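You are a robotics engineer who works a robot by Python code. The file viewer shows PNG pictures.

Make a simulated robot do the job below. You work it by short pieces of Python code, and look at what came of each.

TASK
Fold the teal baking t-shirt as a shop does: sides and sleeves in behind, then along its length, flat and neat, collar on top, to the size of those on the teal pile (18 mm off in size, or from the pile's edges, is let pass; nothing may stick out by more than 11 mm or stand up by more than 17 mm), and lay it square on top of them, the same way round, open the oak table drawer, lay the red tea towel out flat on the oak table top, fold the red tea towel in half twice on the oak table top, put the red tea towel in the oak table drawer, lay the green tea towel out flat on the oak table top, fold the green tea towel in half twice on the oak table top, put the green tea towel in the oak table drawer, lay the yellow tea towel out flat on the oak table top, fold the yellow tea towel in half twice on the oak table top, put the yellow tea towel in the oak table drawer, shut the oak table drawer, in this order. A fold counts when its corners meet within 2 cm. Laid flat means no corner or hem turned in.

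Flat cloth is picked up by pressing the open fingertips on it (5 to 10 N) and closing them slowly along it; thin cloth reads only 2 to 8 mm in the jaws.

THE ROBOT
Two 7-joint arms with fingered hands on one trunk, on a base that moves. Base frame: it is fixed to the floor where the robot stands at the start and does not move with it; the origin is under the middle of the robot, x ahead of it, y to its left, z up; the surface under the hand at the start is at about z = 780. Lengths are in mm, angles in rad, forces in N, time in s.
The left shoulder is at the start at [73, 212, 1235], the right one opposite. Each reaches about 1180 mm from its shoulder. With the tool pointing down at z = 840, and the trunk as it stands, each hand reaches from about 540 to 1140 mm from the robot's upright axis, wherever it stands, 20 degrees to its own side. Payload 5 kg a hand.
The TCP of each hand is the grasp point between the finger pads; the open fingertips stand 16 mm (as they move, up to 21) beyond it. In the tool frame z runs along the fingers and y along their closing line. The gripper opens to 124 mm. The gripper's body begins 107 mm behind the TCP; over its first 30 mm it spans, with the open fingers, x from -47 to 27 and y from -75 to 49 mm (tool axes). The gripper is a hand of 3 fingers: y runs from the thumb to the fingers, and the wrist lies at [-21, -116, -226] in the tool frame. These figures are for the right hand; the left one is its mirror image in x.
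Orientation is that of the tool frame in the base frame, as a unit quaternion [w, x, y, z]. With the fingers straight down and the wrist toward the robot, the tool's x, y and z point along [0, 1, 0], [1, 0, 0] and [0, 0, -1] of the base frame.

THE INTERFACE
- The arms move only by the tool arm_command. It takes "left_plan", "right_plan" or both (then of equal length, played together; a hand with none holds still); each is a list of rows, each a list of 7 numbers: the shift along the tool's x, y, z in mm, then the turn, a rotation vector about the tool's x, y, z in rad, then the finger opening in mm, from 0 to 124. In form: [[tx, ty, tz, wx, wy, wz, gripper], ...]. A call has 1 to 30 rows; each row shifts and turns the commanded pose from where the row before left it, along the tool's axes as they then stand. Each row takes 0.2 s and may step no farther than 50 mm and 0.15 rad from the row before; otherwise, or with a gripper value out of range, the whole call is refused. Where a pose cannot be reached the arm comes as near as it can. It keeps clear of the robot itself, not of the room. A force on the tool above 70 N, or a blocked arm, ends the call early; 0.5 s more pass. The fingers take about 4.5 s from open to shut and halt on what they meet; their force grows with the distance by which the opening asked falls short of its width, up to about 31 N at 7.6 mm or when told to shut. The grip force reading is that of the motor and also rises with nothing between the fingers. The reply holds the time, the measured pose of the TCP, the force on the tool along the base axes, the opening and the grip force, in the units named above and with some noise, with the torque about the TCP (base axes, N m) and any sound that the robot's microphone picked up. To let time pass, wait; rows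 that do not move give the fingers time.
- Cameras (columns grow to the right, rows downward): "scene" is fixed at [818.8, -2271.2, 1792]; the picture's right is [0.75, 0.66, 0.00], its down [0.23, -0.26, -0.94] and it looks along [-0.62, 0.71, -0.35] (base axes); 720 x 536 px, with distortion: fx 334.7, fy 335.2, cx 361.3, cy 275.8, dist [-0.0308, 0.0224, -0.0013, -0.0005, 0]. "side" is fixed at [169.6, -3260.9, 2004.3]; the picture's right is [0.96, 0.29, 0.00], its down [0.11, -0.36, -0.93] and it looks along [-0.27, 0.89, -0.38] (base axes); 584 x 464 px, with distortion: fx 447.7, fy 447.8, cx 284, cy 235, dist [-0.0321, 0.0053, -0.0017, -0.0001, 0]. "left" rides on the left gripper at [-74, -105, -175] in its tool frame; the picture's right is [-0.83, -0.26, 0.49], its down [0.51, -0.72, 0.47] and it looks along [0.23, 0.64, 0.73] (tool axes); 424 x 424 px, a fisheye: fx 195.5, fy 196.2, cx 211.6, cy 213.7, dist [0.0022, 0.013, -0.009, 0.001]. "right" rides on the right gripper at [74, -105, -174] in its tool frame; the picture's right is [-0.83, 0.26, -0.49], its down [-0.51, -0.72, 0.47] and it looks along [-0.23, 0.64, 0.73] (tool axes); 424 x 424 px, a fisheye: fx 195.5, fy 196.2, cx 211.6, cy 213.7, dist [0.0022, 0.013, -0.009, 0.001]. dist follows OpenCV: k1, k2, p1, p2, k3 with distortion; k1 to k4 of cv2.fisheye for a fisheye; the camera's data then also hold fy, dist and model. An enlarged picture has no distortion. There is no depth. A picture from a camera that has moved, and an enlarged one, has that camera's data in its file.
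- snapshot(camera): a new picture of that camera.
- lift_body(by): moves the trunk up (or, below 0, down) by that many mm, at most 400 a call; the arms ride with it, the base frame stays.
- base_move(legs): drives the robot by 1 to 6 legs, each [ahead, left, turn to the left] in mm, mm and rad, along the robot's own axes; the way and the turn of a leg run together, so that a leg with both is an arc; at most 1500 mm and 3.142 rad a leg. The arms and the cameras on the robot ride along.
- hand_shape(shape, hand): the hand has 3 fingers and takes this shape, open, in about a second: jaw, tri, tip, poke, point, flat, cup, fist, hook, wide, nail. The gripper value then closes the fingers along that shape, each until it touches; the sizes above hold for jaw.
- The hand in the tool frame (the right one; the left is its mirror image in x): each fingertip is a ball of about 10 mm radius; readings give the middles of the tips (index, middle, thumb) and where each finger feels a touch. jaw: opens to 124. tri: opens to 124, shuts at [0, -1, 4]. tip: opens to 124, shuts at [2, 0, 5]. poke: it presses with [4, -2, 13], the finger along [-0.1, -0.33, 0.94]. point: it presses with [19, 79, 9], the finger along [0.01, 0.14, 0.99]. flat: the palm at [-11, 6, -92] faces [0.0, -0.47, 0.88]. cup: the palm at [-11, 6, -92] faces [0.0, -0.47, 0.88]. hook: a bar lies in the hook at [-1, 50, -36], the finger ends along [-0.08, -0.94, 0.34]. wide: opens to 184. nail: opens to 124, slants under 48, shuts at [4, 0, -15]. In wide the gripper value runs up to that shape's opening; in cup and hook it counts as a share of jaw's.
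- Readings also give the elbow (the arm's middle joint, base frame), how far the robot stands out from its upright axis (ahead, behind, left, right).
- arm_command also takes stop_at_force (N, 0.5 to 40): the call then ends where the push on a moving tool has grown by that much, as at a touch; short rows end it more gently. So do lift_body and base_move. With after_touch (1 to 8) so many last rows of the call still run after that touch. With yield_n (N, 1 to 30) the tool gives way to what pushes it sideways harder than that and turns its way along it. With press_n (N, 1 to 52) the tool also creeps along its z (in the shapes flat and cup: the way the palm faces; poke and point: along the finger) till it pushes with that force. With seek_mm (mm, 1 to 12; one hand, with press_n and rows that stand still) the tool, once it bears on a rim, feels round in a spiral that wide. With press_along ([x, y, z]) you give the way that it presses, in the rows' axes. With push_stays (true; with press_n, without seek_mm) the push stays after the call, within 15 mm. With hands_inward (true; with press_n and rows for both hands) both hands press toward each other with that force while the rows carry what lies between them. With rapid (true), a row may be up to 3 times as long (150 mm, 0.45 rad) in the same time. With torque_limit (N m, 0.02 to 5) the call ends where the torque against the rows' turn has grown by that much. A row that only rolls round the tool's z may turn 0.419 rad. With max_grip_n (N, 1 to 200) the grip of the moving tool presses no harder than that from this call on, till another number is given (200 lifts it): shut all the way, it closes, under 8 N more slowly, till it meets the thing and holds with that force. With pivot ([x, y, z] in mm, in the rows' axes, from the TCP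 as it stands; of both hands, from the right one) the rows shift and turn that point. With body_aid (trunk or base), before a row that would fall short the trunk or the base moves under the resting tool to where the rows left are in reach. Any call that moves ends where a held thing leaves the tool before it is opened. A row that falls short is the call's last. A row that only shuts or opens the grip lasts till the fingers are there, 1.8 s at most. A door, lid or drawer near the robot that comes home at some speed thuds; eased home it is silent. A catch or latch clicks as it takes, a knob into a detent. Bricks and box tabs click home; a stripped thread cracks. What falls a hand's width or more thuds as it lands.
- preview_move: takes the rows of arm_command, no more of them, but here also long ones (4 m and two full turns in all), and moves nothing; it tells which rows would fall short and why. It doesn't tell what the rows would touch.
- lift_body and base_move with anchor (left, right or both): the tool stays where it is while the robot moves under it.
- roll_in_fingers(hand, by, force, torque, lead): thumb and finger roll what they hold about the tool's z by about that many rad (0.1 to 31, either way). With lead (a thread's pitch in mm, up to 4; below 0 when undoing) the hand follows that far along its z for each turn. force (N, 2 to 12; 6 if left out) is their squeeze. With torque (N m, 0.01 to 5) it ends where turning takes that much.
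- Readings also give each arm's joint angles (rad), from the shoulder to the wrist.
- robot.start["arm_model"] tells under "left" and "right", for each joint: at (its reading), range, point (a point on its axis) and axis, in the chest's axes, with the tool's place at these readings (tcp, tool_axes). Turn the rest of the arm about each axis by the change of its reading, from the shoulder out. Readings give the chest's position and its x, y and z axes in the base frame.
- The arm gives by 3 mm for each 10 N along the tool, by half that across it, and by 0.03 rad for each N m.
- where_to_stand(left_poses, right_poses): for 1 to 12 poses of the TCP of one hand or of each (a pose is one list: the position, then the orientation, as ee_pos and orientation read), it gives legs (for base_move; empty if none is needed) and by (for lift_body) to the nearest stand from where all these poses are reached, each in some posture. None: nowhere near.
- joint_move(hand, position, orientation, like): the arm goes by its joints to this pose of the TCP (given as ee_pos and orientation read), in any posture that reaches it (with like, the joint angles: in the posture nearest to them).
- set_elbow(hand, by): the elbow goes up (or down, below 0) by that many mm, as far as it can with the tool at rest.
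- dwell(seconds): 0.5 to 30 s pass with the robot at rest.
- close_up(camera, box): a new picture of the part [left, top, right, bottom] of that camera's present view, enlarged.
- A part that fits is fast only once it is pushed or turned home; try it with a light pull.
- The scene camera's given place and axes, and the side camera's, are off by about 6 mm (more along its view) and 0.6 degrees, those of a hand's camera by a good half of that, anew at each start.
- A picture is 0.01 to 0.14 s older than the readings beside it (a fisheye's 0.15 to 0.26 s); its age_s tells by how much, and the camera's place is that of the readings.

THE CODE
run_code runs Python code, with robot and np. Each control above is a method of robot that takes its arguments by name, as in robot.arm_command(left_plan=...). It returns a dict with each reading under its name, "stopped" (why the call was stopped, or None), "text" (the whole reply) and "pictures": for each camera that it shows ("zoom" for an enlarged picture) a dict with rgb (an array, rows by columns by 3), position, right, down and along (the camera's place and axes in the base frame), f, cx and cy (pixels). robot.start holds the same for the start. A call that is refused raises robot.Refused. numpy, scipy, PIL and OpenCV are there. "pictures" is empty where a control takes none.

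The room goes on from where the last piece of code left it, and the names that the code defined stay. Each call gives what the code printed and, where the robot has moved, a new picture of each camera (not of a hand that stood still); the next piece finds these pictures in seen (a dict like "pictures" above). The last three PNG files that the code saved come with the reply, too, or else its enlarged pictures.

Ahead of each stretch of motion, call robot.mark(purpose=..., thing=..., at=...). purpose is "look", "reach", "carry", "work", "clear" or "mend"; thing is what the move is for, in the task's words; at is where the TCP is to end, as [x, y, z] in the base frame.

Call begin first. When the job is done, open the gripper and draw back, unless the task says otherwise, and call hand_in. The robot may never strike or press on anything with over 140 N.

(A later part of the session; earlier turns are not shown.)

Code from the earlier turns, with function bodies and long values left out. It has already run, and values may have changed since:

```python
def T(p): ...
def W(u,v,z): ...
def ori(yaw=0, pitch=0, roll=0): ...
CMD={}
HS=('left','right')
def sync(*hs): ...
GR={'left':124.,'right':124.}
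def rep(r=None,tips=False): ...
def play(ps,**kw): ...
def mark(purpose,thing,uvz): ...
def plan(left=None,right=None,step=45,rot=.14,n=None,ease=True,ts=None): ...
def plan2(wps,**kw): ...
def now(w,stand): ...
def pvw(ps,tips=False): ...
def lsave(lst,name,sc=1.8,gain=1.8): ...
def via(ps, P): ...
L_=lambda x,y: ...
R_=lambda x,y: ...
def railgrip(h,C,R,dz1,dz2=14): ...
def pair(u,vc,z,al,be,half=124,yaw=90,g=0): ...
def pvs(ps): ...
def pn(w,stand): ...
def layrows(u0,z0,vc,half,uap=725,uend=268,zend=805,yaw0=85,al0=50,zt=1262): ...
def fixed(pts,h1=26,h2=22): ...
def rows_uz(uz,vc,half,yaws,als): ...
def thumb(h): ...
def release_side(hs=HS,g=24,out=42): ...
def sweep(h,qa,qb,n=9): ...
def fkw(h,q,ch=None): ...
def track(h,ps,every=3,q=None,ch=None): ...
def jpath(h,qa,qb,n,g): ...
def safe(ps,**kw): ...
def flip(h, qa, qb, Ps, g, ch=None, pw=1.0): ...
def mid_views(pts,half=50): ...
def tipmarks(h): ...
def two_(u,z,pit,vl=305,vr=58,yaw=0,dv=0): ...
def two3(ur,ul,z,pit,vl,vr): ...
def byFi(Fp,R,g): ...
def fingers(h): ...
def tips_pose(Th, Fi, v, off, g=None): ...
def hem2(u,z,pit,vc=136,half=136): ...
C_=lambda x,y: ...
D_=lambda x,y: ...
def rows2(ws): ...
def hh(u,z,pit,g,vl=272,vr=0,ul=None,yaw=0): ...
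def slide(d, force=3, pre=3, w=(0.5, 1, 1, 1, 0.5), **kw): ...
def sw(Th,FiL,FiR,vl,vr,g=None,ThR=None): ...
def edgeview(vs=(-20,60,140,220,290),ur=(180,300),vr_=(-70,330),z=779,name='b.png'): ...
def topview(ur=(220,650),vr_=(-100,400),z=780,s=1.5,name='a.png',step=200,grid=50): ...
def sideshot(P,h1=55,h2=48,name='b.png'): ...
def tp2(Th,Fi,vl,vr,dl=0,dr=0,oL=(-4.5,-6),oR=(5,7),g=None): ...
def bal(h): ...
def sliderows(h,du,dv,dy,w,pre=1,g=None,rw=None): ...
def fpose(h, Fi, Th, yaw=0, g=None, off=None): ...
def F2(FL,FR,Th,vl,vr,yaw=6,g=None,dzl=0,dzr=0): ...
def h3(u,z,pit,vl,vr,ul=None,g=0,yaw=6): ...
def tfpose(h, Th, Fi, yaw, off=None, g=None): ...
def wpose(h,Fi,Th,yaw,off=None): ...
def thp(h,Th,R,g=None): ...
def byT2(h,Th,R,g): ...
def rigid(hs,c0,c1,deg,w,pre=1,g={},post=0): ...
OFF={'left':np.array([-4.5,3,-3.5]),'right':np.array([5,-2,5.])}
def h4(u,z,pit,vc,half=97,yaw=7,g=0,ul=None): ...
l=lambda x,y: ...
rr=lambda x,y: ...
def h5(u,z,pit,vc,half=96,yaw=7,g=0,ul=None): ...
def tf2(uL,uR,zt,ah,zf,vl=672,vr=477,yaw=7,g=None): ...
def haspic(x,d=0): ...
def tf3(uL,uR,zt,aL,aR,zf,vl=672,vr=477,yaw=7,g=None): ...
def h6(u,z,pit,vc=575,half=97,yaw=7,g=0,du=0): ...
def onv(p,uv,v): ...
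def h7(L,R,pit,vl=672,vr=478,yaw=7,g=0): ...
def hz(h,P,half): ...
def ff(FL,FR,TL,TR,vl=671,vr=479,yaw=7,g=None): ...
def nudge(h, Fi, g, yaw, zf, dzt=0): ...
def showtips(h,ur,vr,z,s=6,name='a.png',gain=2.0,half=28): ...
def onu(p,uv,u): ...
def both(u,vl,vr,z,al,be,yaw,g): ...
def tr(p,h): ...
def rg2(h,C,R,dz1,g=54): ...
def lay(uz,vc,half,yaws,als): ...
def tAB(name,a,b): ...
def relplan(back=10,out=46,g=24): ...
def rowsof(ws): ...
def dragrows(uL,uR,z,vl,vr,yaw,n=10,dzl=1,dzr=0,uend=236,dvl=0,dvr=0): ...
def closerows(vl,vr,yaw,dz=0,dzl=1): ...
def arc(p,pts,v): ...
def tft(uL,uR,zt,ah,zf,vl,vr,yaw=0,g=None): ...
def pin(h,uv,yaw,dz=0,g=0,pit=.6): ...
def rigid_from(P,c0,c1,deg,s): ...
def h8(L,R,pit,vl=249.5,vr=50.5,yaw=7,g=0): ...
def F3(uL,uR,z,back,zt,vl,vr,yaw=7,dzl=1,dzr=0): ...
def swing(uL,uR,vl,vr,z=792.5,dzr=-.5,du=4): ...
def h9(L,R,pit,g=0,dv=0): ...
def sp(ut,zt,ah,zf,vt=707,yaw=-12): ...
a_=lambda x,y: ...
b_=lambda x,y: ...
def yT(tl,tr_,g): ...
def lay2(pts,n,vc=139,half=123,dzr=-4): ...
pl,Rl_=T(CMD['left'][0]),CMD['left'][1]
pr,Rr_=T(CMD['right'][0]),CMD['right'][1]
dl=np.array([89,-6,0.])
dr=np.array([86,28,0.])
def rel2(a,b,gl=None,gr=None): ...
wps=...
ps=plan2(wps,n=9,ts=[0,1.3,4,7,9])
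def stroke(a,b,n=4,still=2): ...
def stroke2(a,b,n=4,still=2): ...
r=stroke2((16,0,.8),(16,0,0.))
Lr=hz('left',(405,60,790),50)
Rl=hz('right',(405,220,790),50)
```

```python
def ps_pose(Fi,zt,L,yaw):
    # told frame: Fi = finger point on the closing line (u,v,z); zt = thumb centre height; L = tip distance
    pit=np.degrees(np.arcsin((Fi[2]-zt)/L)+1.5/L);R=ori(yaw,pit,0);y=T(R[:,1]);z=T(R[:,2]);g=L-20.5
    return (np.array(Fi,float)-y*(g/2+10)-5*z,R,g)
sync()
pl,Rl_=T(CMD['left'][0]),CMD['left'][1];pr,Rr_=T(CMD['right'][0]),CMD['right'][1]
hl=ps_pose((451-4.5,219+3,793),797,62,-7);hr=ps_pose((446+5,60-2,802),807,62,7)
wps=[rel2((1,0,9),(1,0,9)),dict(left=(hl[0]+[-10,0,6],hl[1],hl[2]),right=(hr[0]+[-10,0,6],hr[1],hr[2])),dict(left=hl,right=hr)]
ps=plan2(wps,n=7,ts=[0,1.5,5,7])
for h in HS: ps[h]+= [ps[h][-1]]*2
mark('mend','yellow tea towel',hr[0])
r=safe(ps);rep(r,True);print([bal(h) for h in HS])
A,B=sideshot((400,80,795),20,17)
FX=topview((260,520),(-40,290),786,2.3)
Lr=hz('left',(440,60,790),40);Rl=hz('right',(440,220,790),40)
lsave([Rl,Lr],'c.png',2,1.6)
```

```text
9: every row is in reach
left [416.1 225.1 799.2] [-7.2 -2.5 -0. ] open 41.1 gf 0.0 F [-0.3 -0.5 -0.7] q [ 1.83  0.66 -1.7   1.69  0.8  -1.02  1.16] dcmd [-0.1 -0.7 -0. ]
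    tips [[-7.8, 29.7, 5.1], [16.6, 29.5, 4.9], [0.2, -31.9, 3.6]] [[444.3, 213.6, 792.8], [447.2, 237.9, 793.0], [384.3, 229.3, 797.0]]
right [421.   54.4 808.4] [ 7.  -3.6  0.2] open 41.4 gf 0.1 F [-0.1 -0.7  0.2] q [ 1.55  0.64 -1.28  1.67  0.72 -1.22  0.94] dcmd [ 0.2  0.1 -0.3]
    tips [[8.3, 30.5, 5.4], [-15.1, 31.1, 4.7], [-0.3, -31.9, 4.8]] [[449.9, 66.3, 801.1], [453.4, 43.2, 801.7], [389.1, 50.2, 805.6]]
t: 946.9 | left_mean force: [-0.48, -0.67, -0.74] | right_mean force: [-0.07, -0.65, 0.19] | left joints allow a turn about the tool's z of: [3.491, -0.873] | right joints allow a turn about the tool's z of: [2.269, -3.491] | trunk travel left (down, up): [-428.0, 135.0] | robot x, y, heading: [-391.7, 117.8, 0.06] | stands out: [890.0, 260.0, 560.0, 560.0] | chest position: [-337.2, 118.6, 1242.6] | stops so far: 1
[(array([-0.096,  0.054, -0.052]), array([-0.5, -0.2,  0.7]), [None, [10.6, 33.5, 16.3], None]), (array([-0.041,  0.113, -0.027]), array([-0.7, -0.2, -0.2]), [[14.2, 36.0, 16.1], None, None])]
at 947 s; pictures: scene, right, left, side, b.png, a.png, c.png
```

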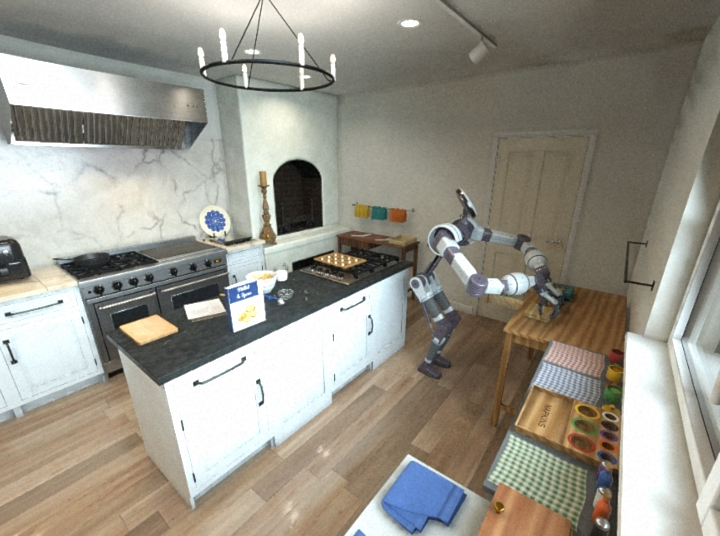

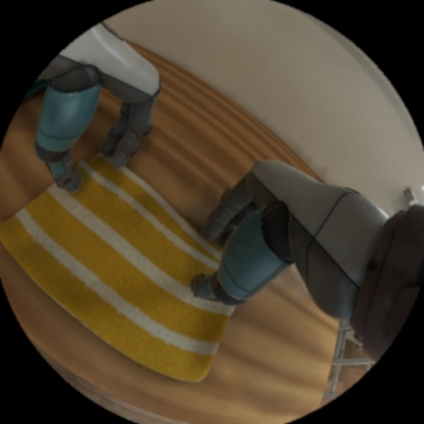

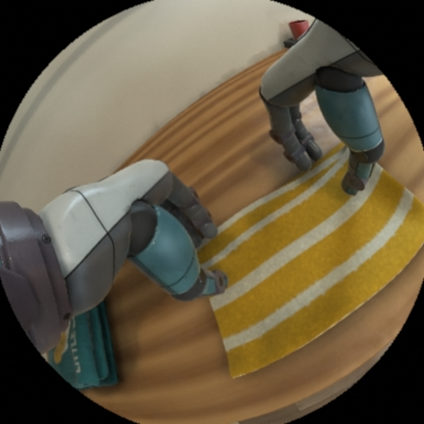

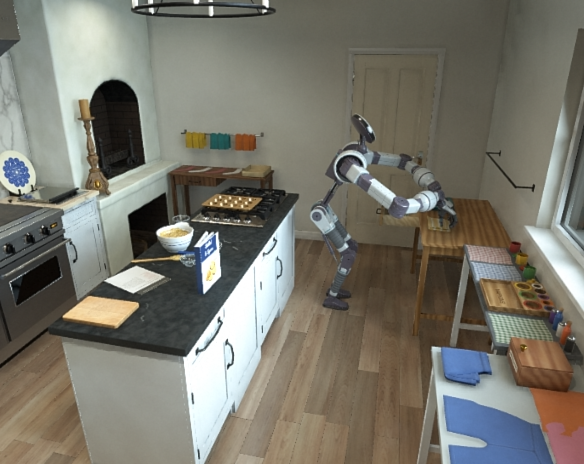

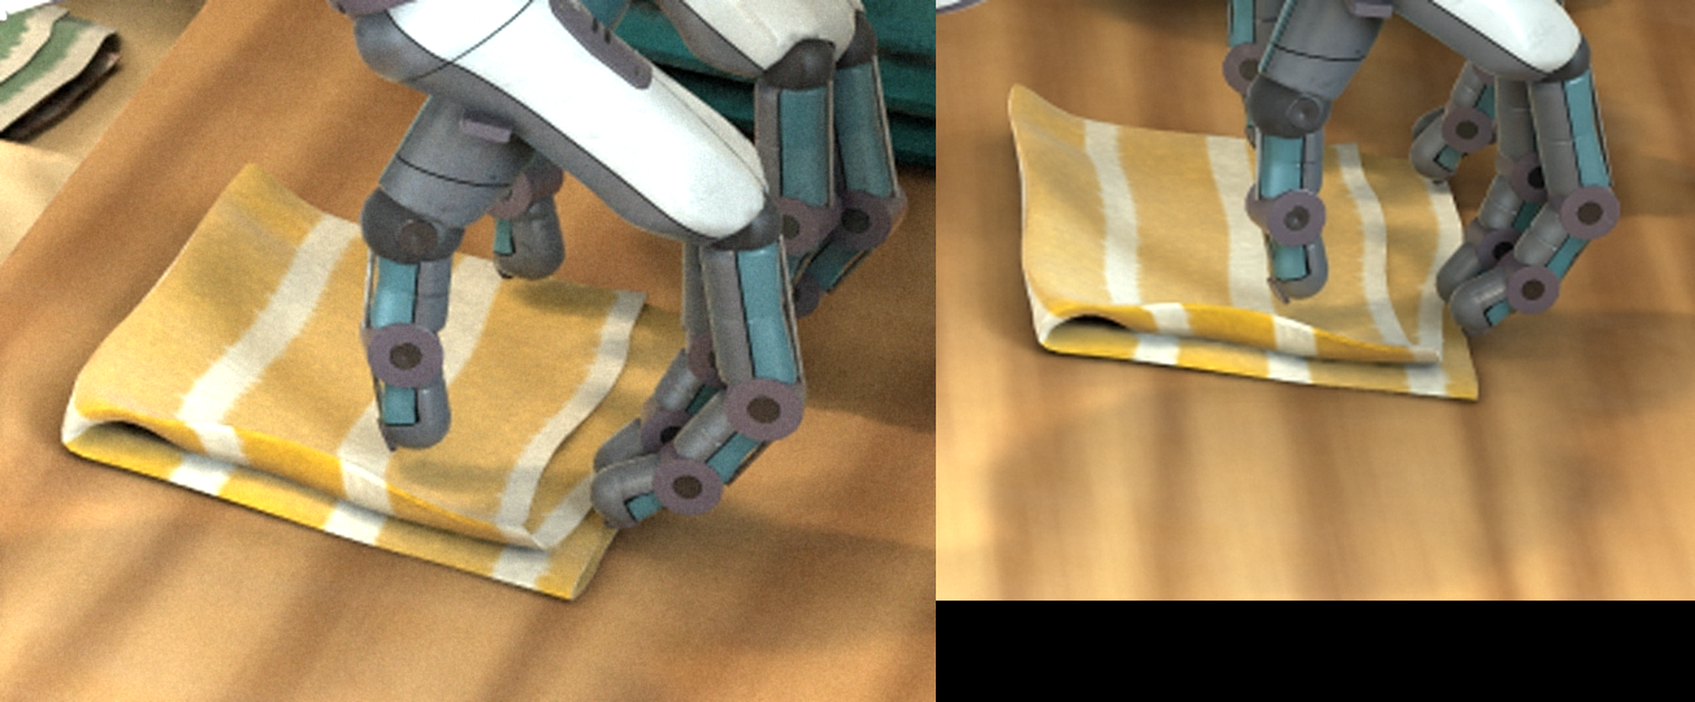

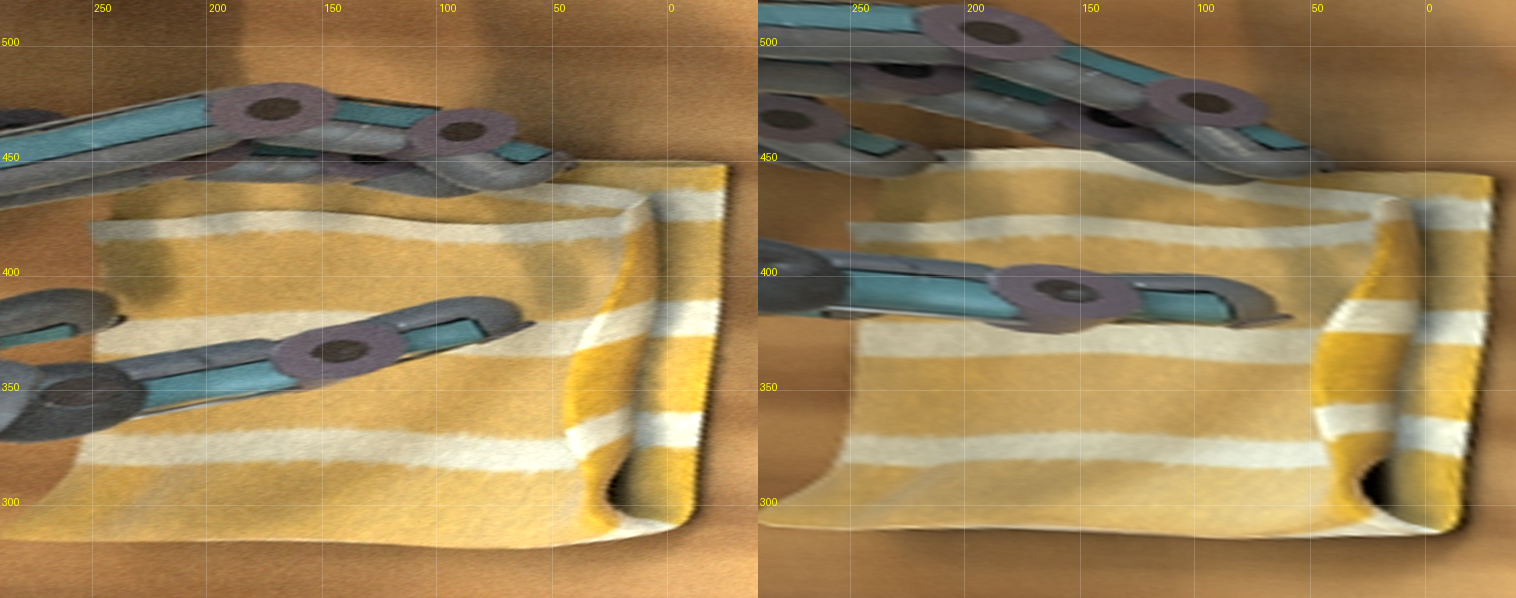

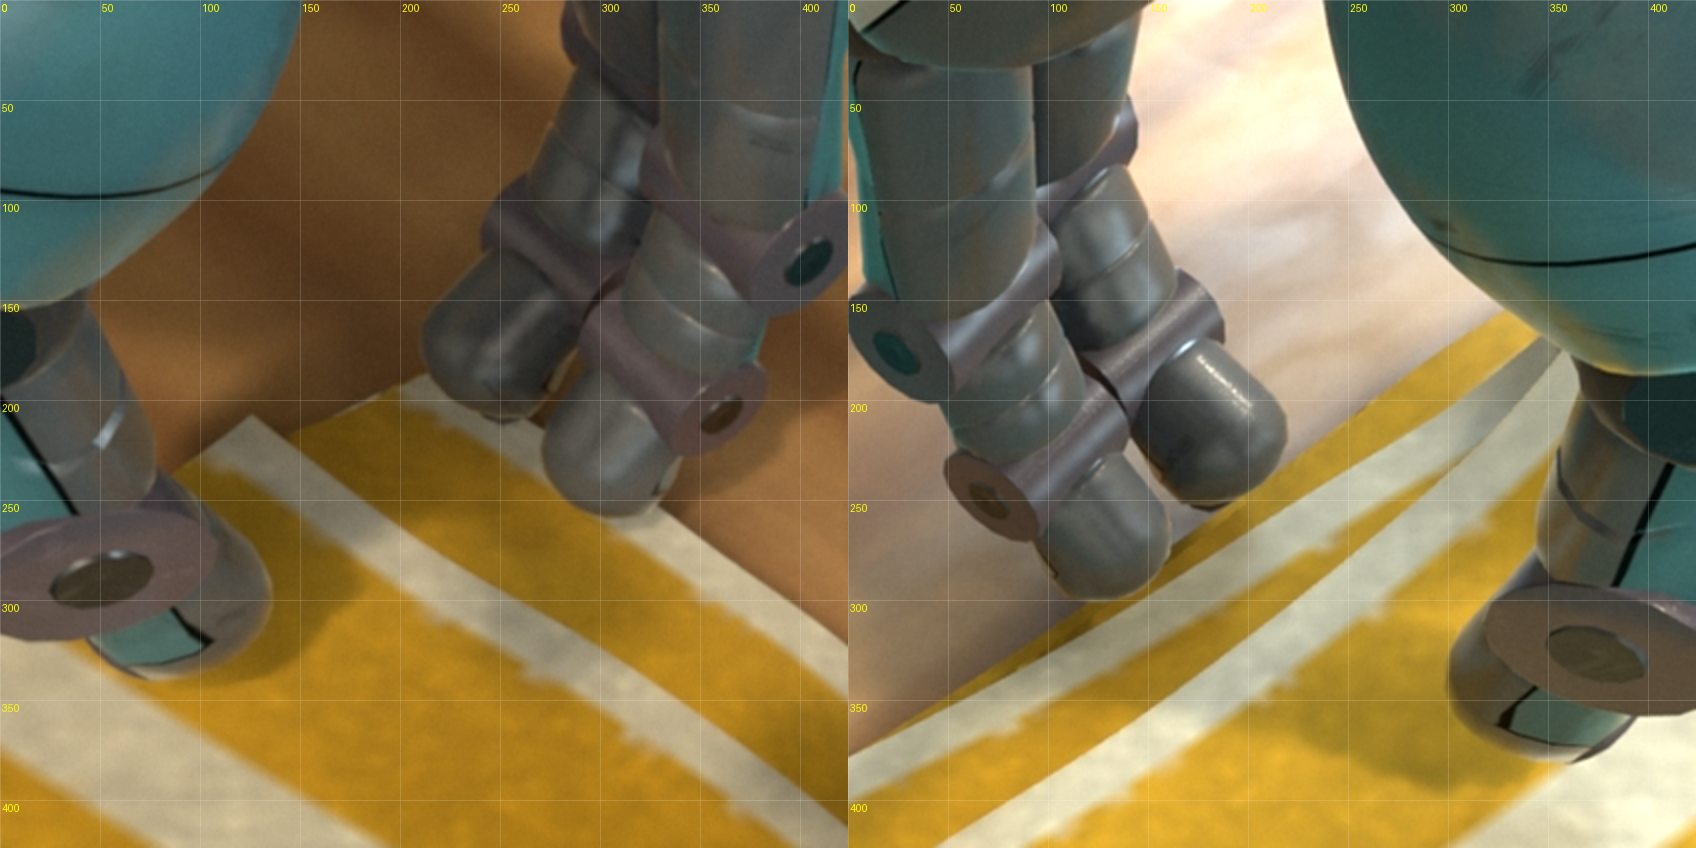

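```python
FL=np.array([442.5,222,786.]);FR=np.array([446.5,58,795.])
hl=ps_pose(FL,789.3,61,-7);hr=ps_pose(FR,799.5,61,7)
mid=dict(left=(hl[0]+[0,0,5],hl[1],hl[2]),right=(hr[0]+[0,0,5],hr[1],hr[2]))
ps=plan2([mid,dict(left=hl,right=hr)],n=4)
for h in HS: ps[h]+= [ps[h][-1]]*2
r=safe(ps);rep(r,True);print([bal(h) for h in HS])
A,B=sideshot((400,80,795),20,17)
Lr=hz('left',(430,60,790),40);Rl=hz('right',(430,220,790),40)
lsave([Rl,Lr],'c.png',2,1.6)
```

```text
6: every row is in reach
left [412.7 225.1 792.4] [-7.2 -1.9  0. ] open 40.6 gf 0.0 F [-0.2 -0.3  1. ] q [ 1.82  0.66 -1.7   1.7   0.76 -1.02  1.18] dcmd [ 0.  -0.6  0.5]
    tips [[-7.8, 29.7, 5.1], [16.6, 29.5, 4.9], [0.3, -30.6, 2.9]] [[441.0, 213.6, 786.3], [443.8, 237.8, 786.5], [382.3, 229.2, 790.5]]
right [417.4  54.3 803. ] [ 7.  -2.8  0.1] open 40.2 gf 0.1 F [-0.2 -0.9  3.9] q [ 1.54  0.64 -1.28  1.69  0.69 -1.21  0.95] dcmd [ 0.6 -0.1  1.5]
    tips [[8.5, 29.2, 4.9], [-16.2, 29.2, 4.9], [0.9, -31.0, 4.2]] [[445.1, 66.3, 796.7], [448.1, 41.8, 796.7], [386.3, 51.4, 800.3]]
t: 948.2 | left_mean force: [-0.27, -0.59, 0.68] | right_mean force: [0.06, -0.91, 3.34] | left joints allow a turn about the tool's z of: [3.491, -0.873] | right joints allow a turn about the tool's z of: [2.269, -3.491] | trunk travel left (down, up): [-428.0, 135.0] | robot x, y, heading: [-391.7, 117.8, 0.06] | stands out: [880.0, 260.0, 560.0, 560.0] | chest position: [-337.6, 118.6, 1242.7] | stops so far: 1
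[(array([-0.166,  0.069, -0.072]), array([-0.3, -0.2, -1. ]), [None, [10.6, 33.5, 16.3], None]), (array([-0.139,  0.146, -0.037]), array([-0.9, -0.4, -3.9]), [[14.2, 36.0, 16.1], None, None])]
at 948 s; pictures: scene, right, left, side, b.png, c.png
```

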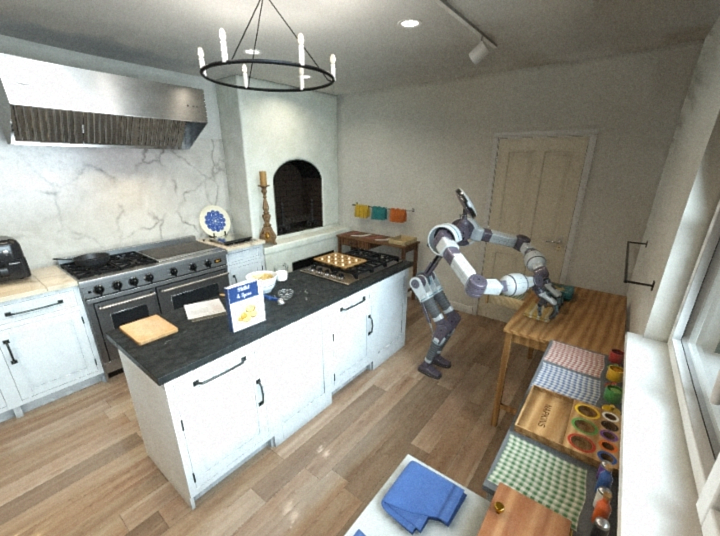

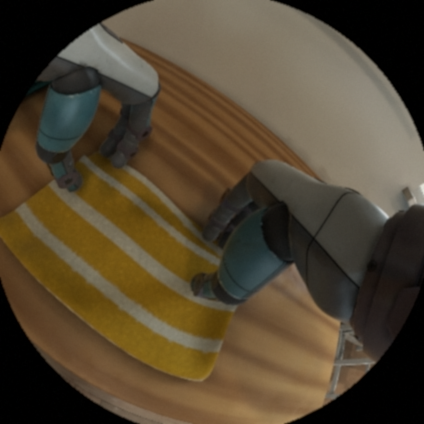

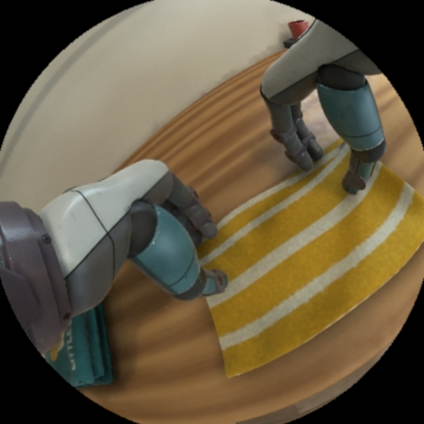

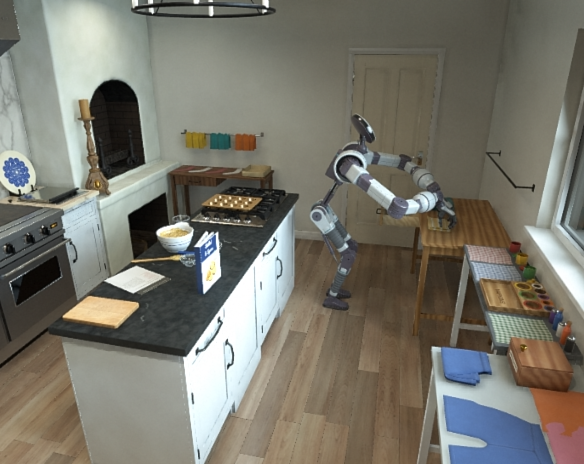

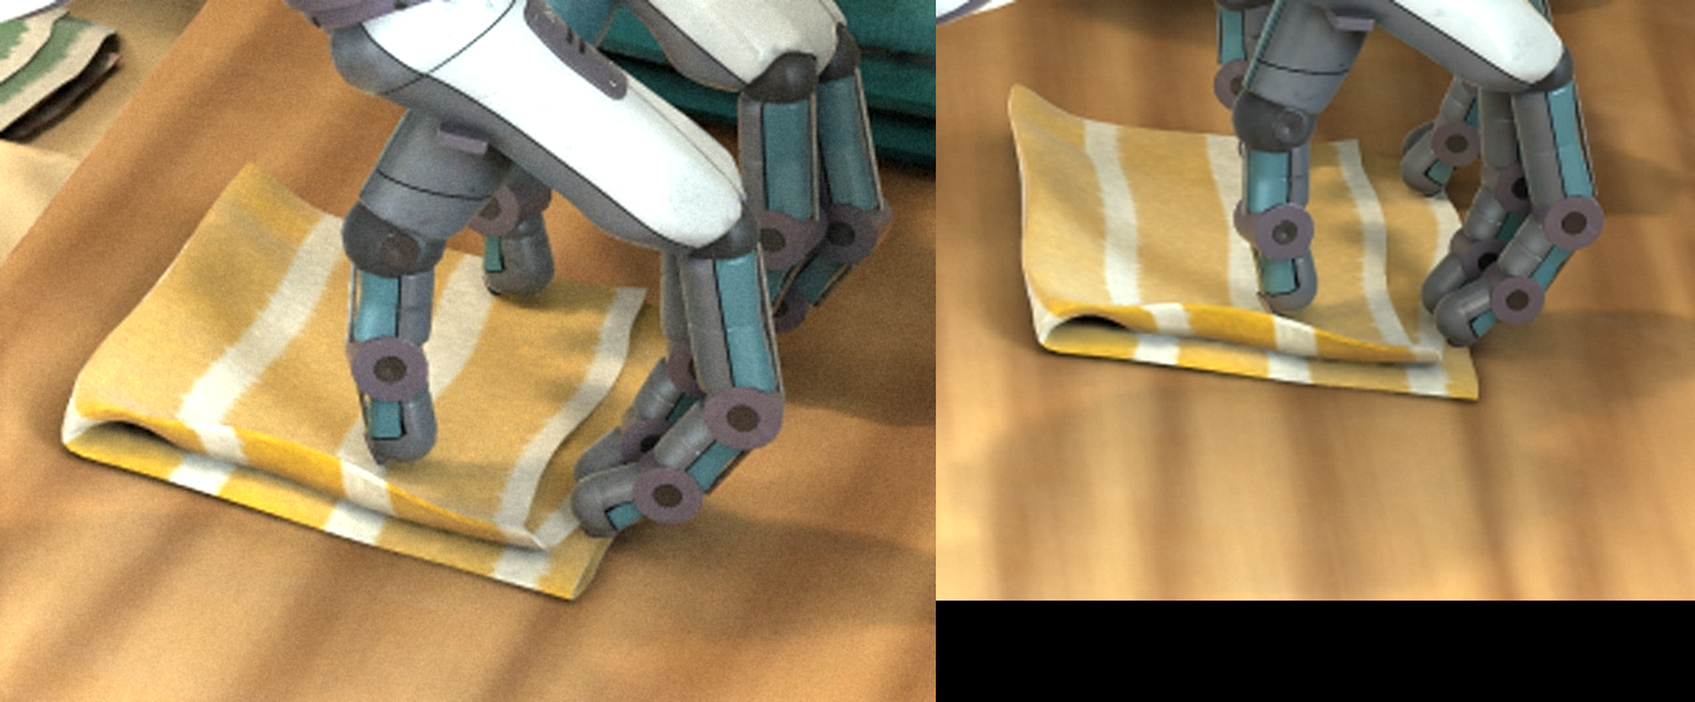

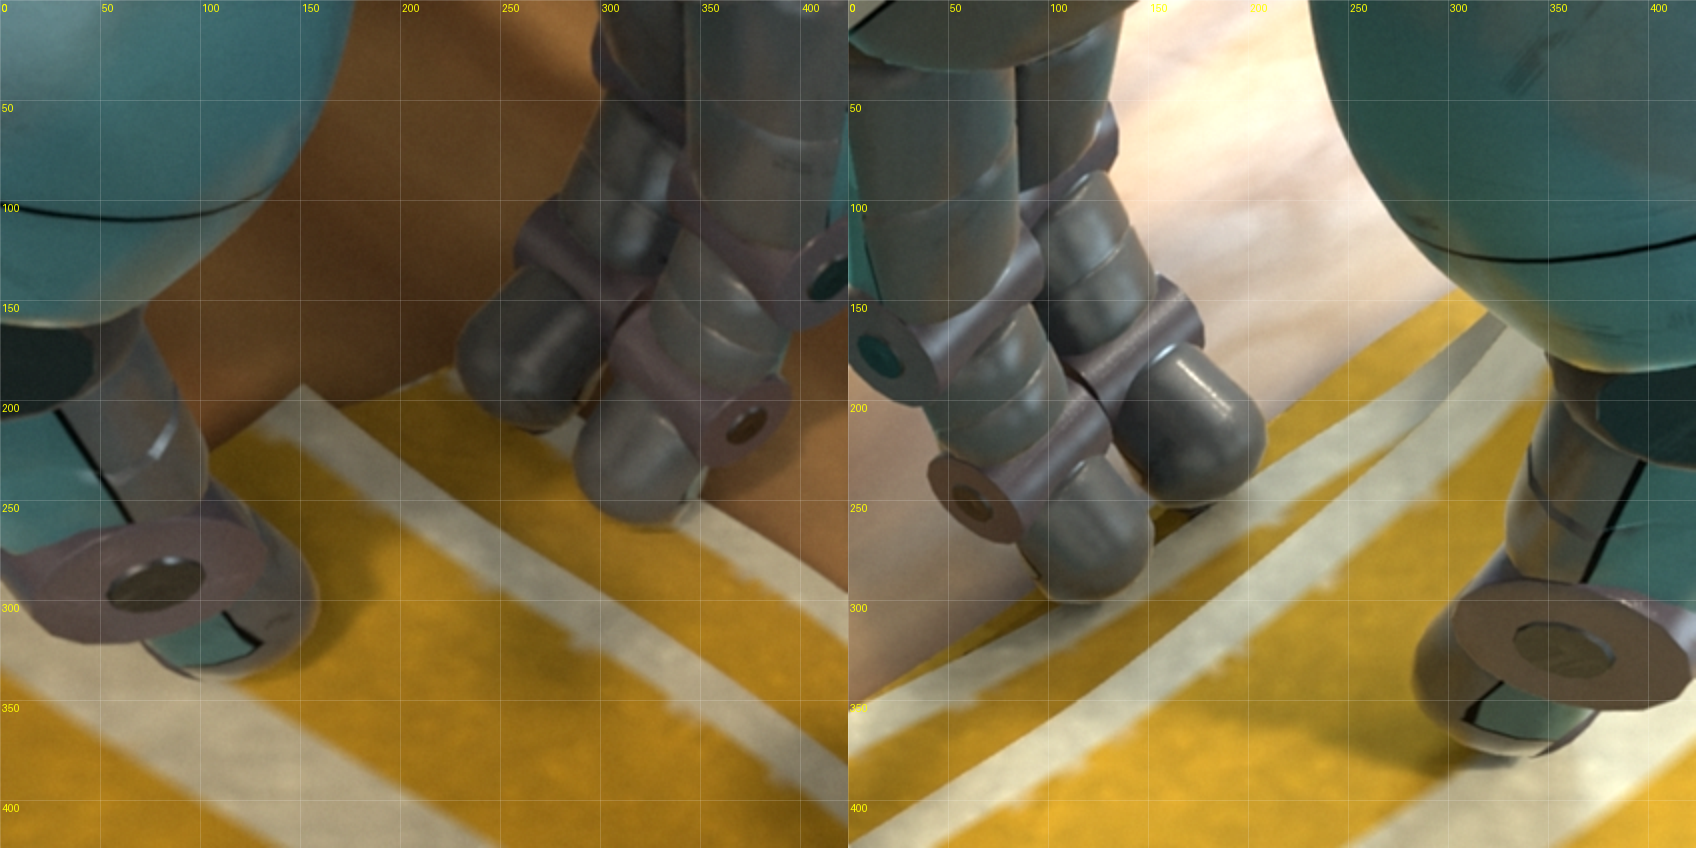

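```python
FL=np.array([442.5,222,785.3]);FR=np.array([446.5,58,795.2])
ws=[dict(left=ps_pose(FL,788.6,a,-7),right=ps_pose(FR,798.8,b,7)) for a,b in((60,60),(56,56),(52,53),(48,50),(45,48))]
ws+=[ws[-1]]*2
mark('mend','yellow tea towel',ws[-1]['right'][0])
r=safe(rowsof(ws));rep(r,True);print([bal(h)[:2] for h in HS])
A,B=sideshot((400,80,795),20,17)
FX=topview((260,520),(-40,290),786,2.3)
Lr=hz('left',(430,60,790),40);Rl=hz('right',(430,220,790),40)
lsave([Rl,Lr],'c.png',2,1.6)
```

```text
7: every row is in reach
left [420.4 224.4 791.7] [-7.2 -2.6 -0.1] open 16.2 gf 0.9 F [-0.5 -0.5  0.5] q [ 1.82  0.65 -1.7   1.67  0.79 -1.01  1.15] dcmd [-0.2 -0.3  0.5]
    tips [[-8.4, 15.0, 4.0], [16.1, 17.1, 4.1], [0.3, -15.3, 3.0]] [[434.1, 214.2, 787.0], [439.2, 238.3, 786.8], [405.2, 226.6, 789.4]]
right [423.6  54.8 802.8] [ 7.  -2.4 -0. ] open 28.6 gf 0.0 F [-0.  -0.1  4.6] q [ 1.54  0.63 -1.28  1.67  0.68 -1.2   0.95] dcmd [ 0.5 -0.3  1.6]
    tips [[8.3, 23.9, 5.5], [-15.4, 24.4, 5.0], [0.6, -23.9, 3.0]] [[446.1, 66.0, 796.3], [449.5, 42.5, 796.8], [399.7, 52.5, 800.8]]
t: 950.1 | left_mean force: [-0.4, -0.51, 0.24] | right_mean force: [0.26, 0.21, 3.93] | left joints allow a turn about the tool's z of: [3.491, -2.269] | right joints allow a turn about the tool's z of: [0.873, -3.491] | trunk travel left (down, up): [-428.0, 135.0] | robot x, y, heading: [-391.6, 117.8, 0.06] | stands out: [880.0, 260.0, 560.0, 560.0] | chest position: [-337.7, 118.8, 1242.6] | stops so far: 1
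[(array([-0.097,  0.054, -0.052]), array([-0.5, -0.5, -0.5])), (array([-0.144,  0.175, -0.047]), array([-0.1, -0.2, -4.6]))]
at 950 s; pictures: scene, right, left, side, b.png, a.png, c.png
```

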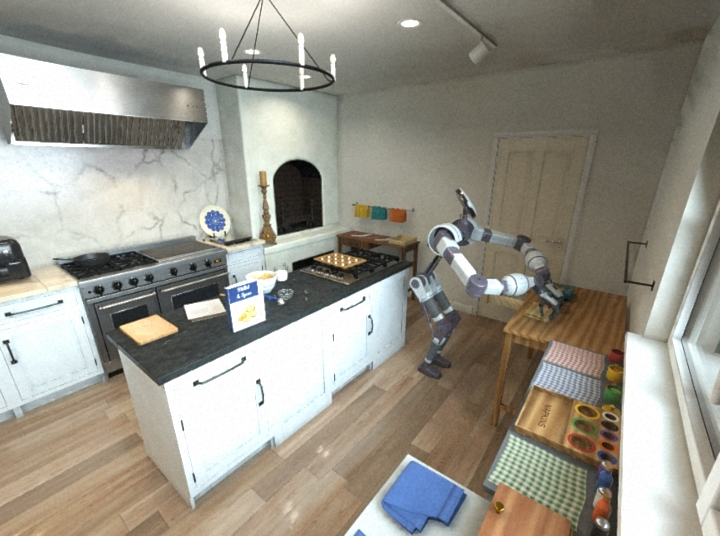

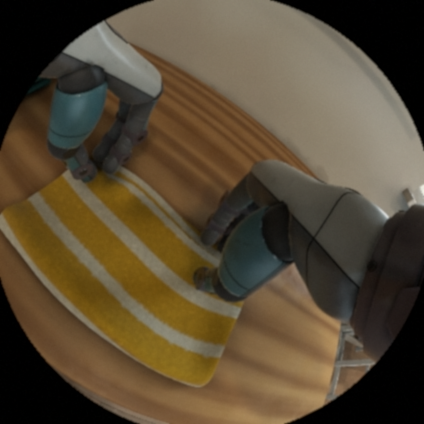

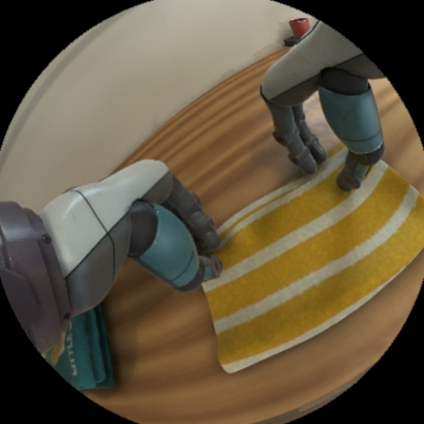

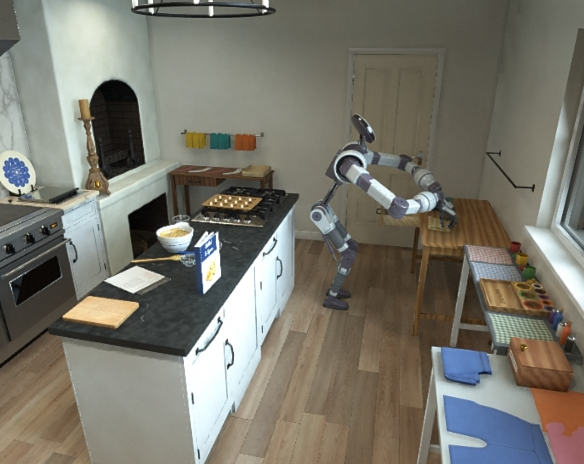

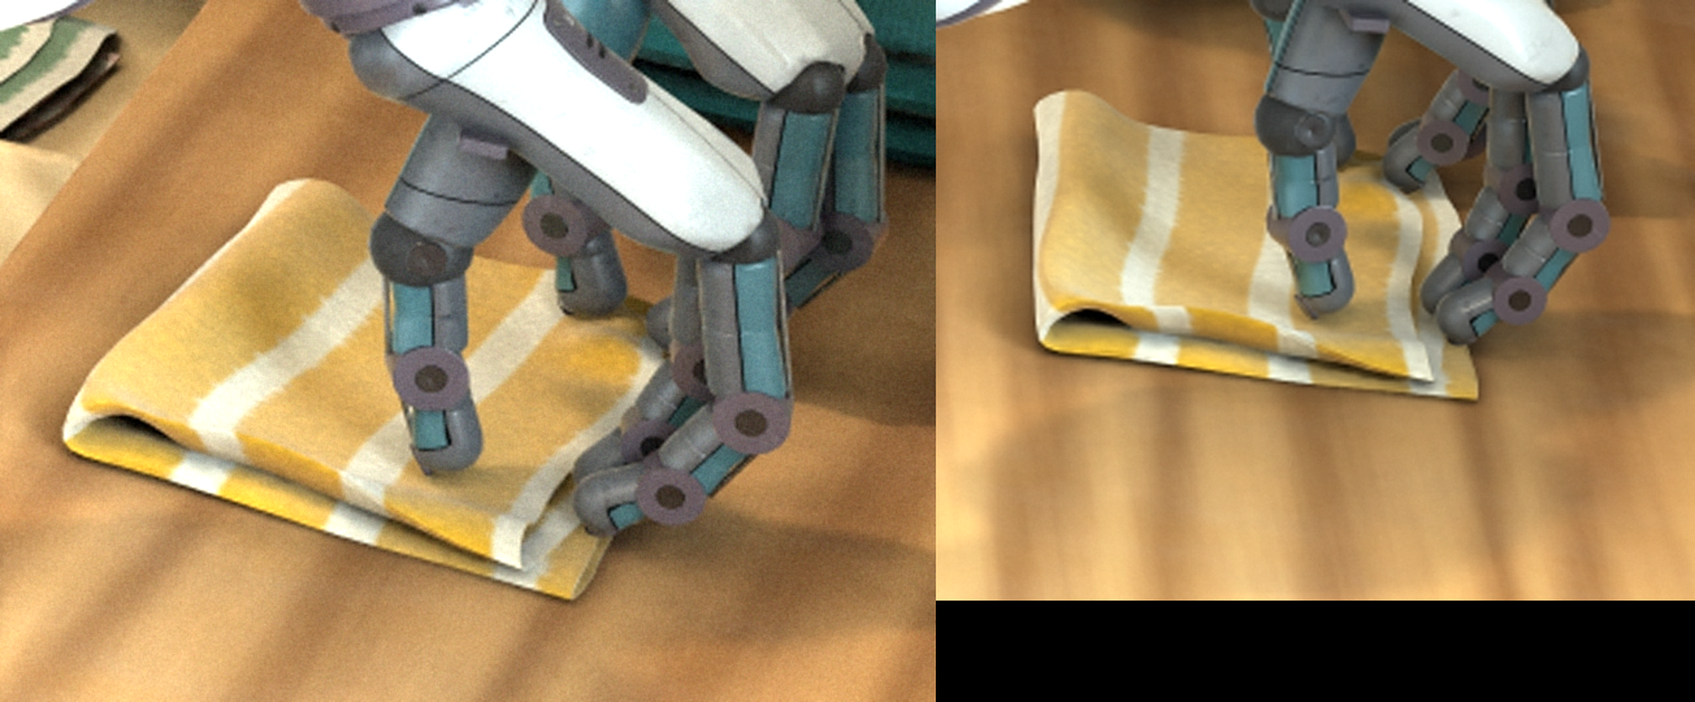

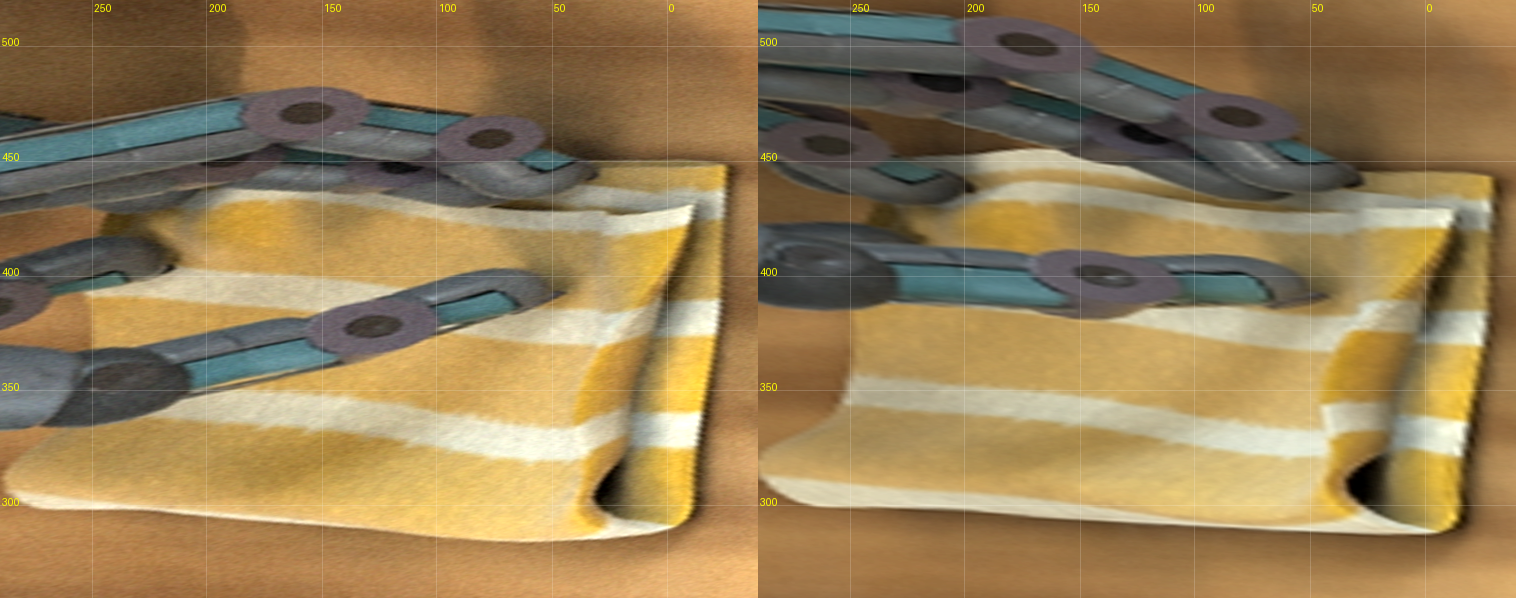

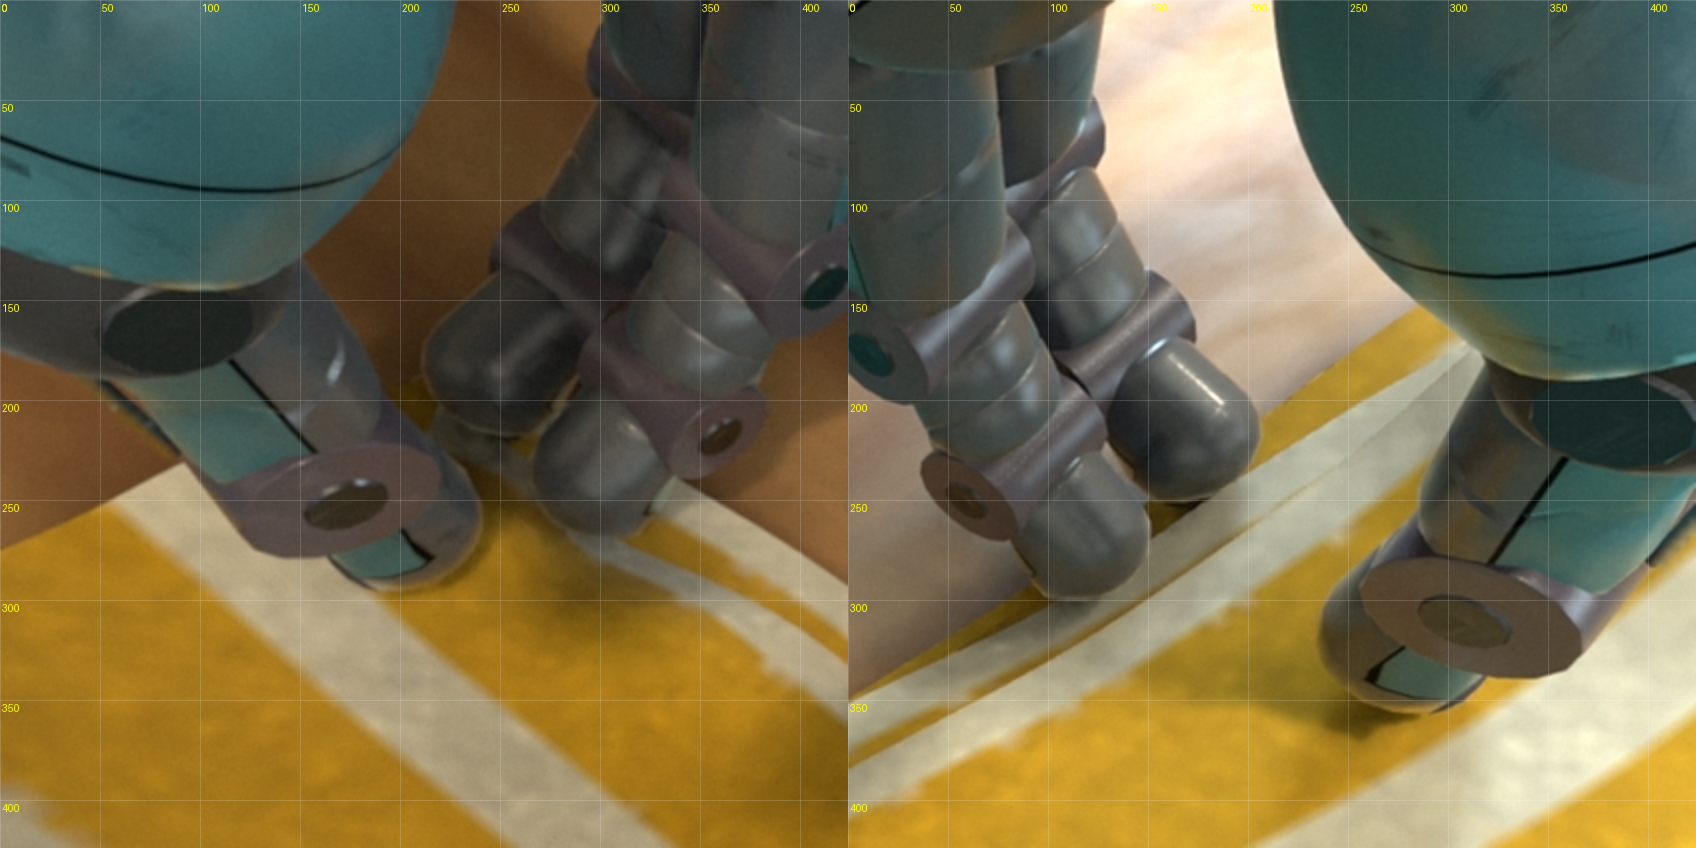

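```python
for n,a,b in [('topR',(522,568),(1432,380)),('lowR',(572,599),(1478,401)),('noseR',(64,440),(1039,343)),('noseL',(280,185),(1037,100)),('top s1',(362,515),(1297,357)),('low s5',(357,541),(1290,382))]: tAB(n,a,b)
Rr=hz('right',(425,20,785),45);lsave([Rr],'a.png',2,1.8)
```

```text
topR [430.9  -1.2 781.9] [0.1, 0.1]
lowR [447.3  -7.1 777.7] [0.6, 0.6]
noseR [289.5   8.2 781. ] [0.6, 0.6]
noseL [301.2 268.4 788.2] [0.1, 0.1]
top s1 [382.3   1.4 785.3] [0.3, 0.3]
low s5 [381.7   6.9 773.2] [0.1, 0.1]
at 950 s; pictures: a.png
```

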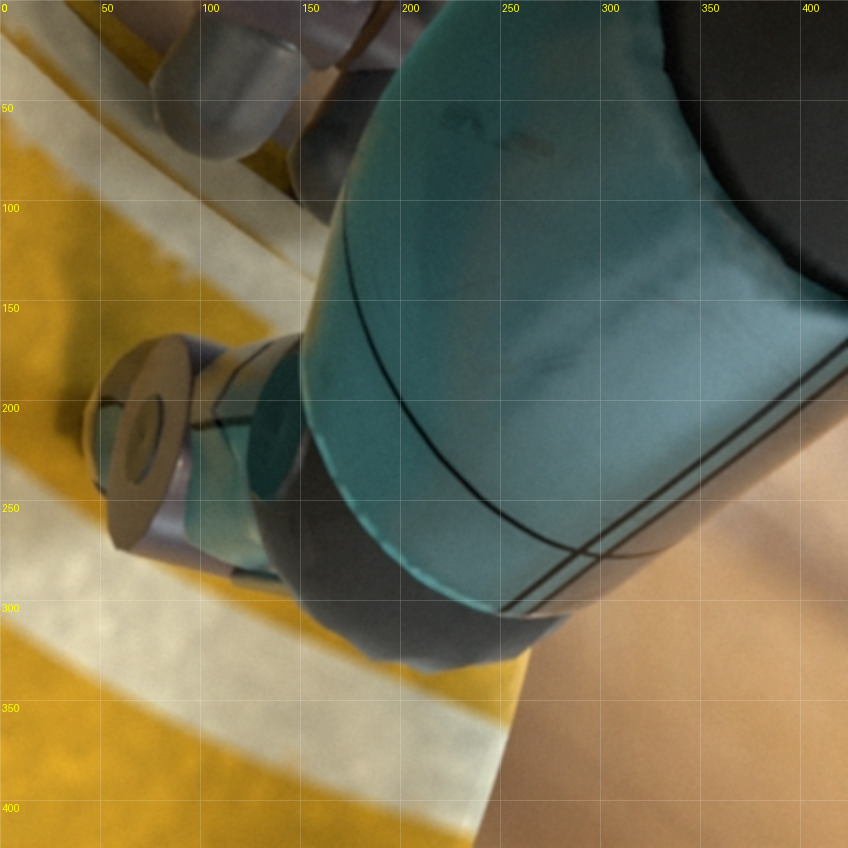

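```python
FR=np.array([447.5,34,795.6])
a0=ps_pose((446.5,56,804),807,50,7);a1=ps_pose((448,36,804),807,57,7);a2=ps_pose(FR,797.6,57,7)
mark('mend','yellow tea towel',a2[0])
ps=plan(right=[a0,a1,a2],n=6);ps['right']+=[ps['right'][-1]]*2
r=safe(ps);rep(r,True);print(bal('right')[:2])
A,B=sideshot((400,60,795),18,15)
Lr=hz('left',(430,30,790),35);lsave([Lr],'c.png',2,1.6)
```

```text
8: every row is in reach
left [420.7 224.4 791.8] [-7.2 -2.6 -0.1] open 15.4 gf 1.1 F [-0.5 -0.4  1.4] q [ 1.82  0.65 -1.7   1.67  0.79 -1.01  1.15] dcmd [ 0.1 -0.3  0.6]
    tips [[-8.5, 16.1, 3.9], [15.9, 16.9, 4.7], [0.1, -16.9, 2.9]] [[435.5, 214.0, 787.2], [439.3, 238.1, 786.3], [403.9, 226.6, 789.7]]
right [419.6  30.1 801.4] [ 7.  -0.8 -0.1] open 37.1 gf 0.1 F [ 0.  -1.1  1.9] q [ 1.52  0.69 -1.28  1.71  0.66 -1.16  0.95] dcmd [ 0.1 -0.4  0.6]
    tips [[8.9, 28.4, 4.9], [-14.9, 28.1, 4.3], [0.4, -28.4, 2.8]] [[446.6, 42.4, 796.1], [449.2, 18.8, 796.7], [391.3, 27.0, 799.0]]
t: 952.0 | left_mean force: [-0.46, -0.36, 1.18] | right_mean force: [-0.01, -0.96, 1.53] | right joints allow a turn about the tool's z of: [2.269, -3.491] | trunk travel left (down, up): [-428.0, 135.0] | robot x, y, heading: [-391.6, 117.8, 0.06] | stands out: [880.0, 260.0, 560.0, 580.0] | chest position: [-337.5, 118.6, 1243.0] | stops so far: 1
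(array([-0.078,  0.148, -0.042]), array([-1.1, -0.1, -1.9]))
at 952 s; pictures: scene, right, side, b.png, c.png
```

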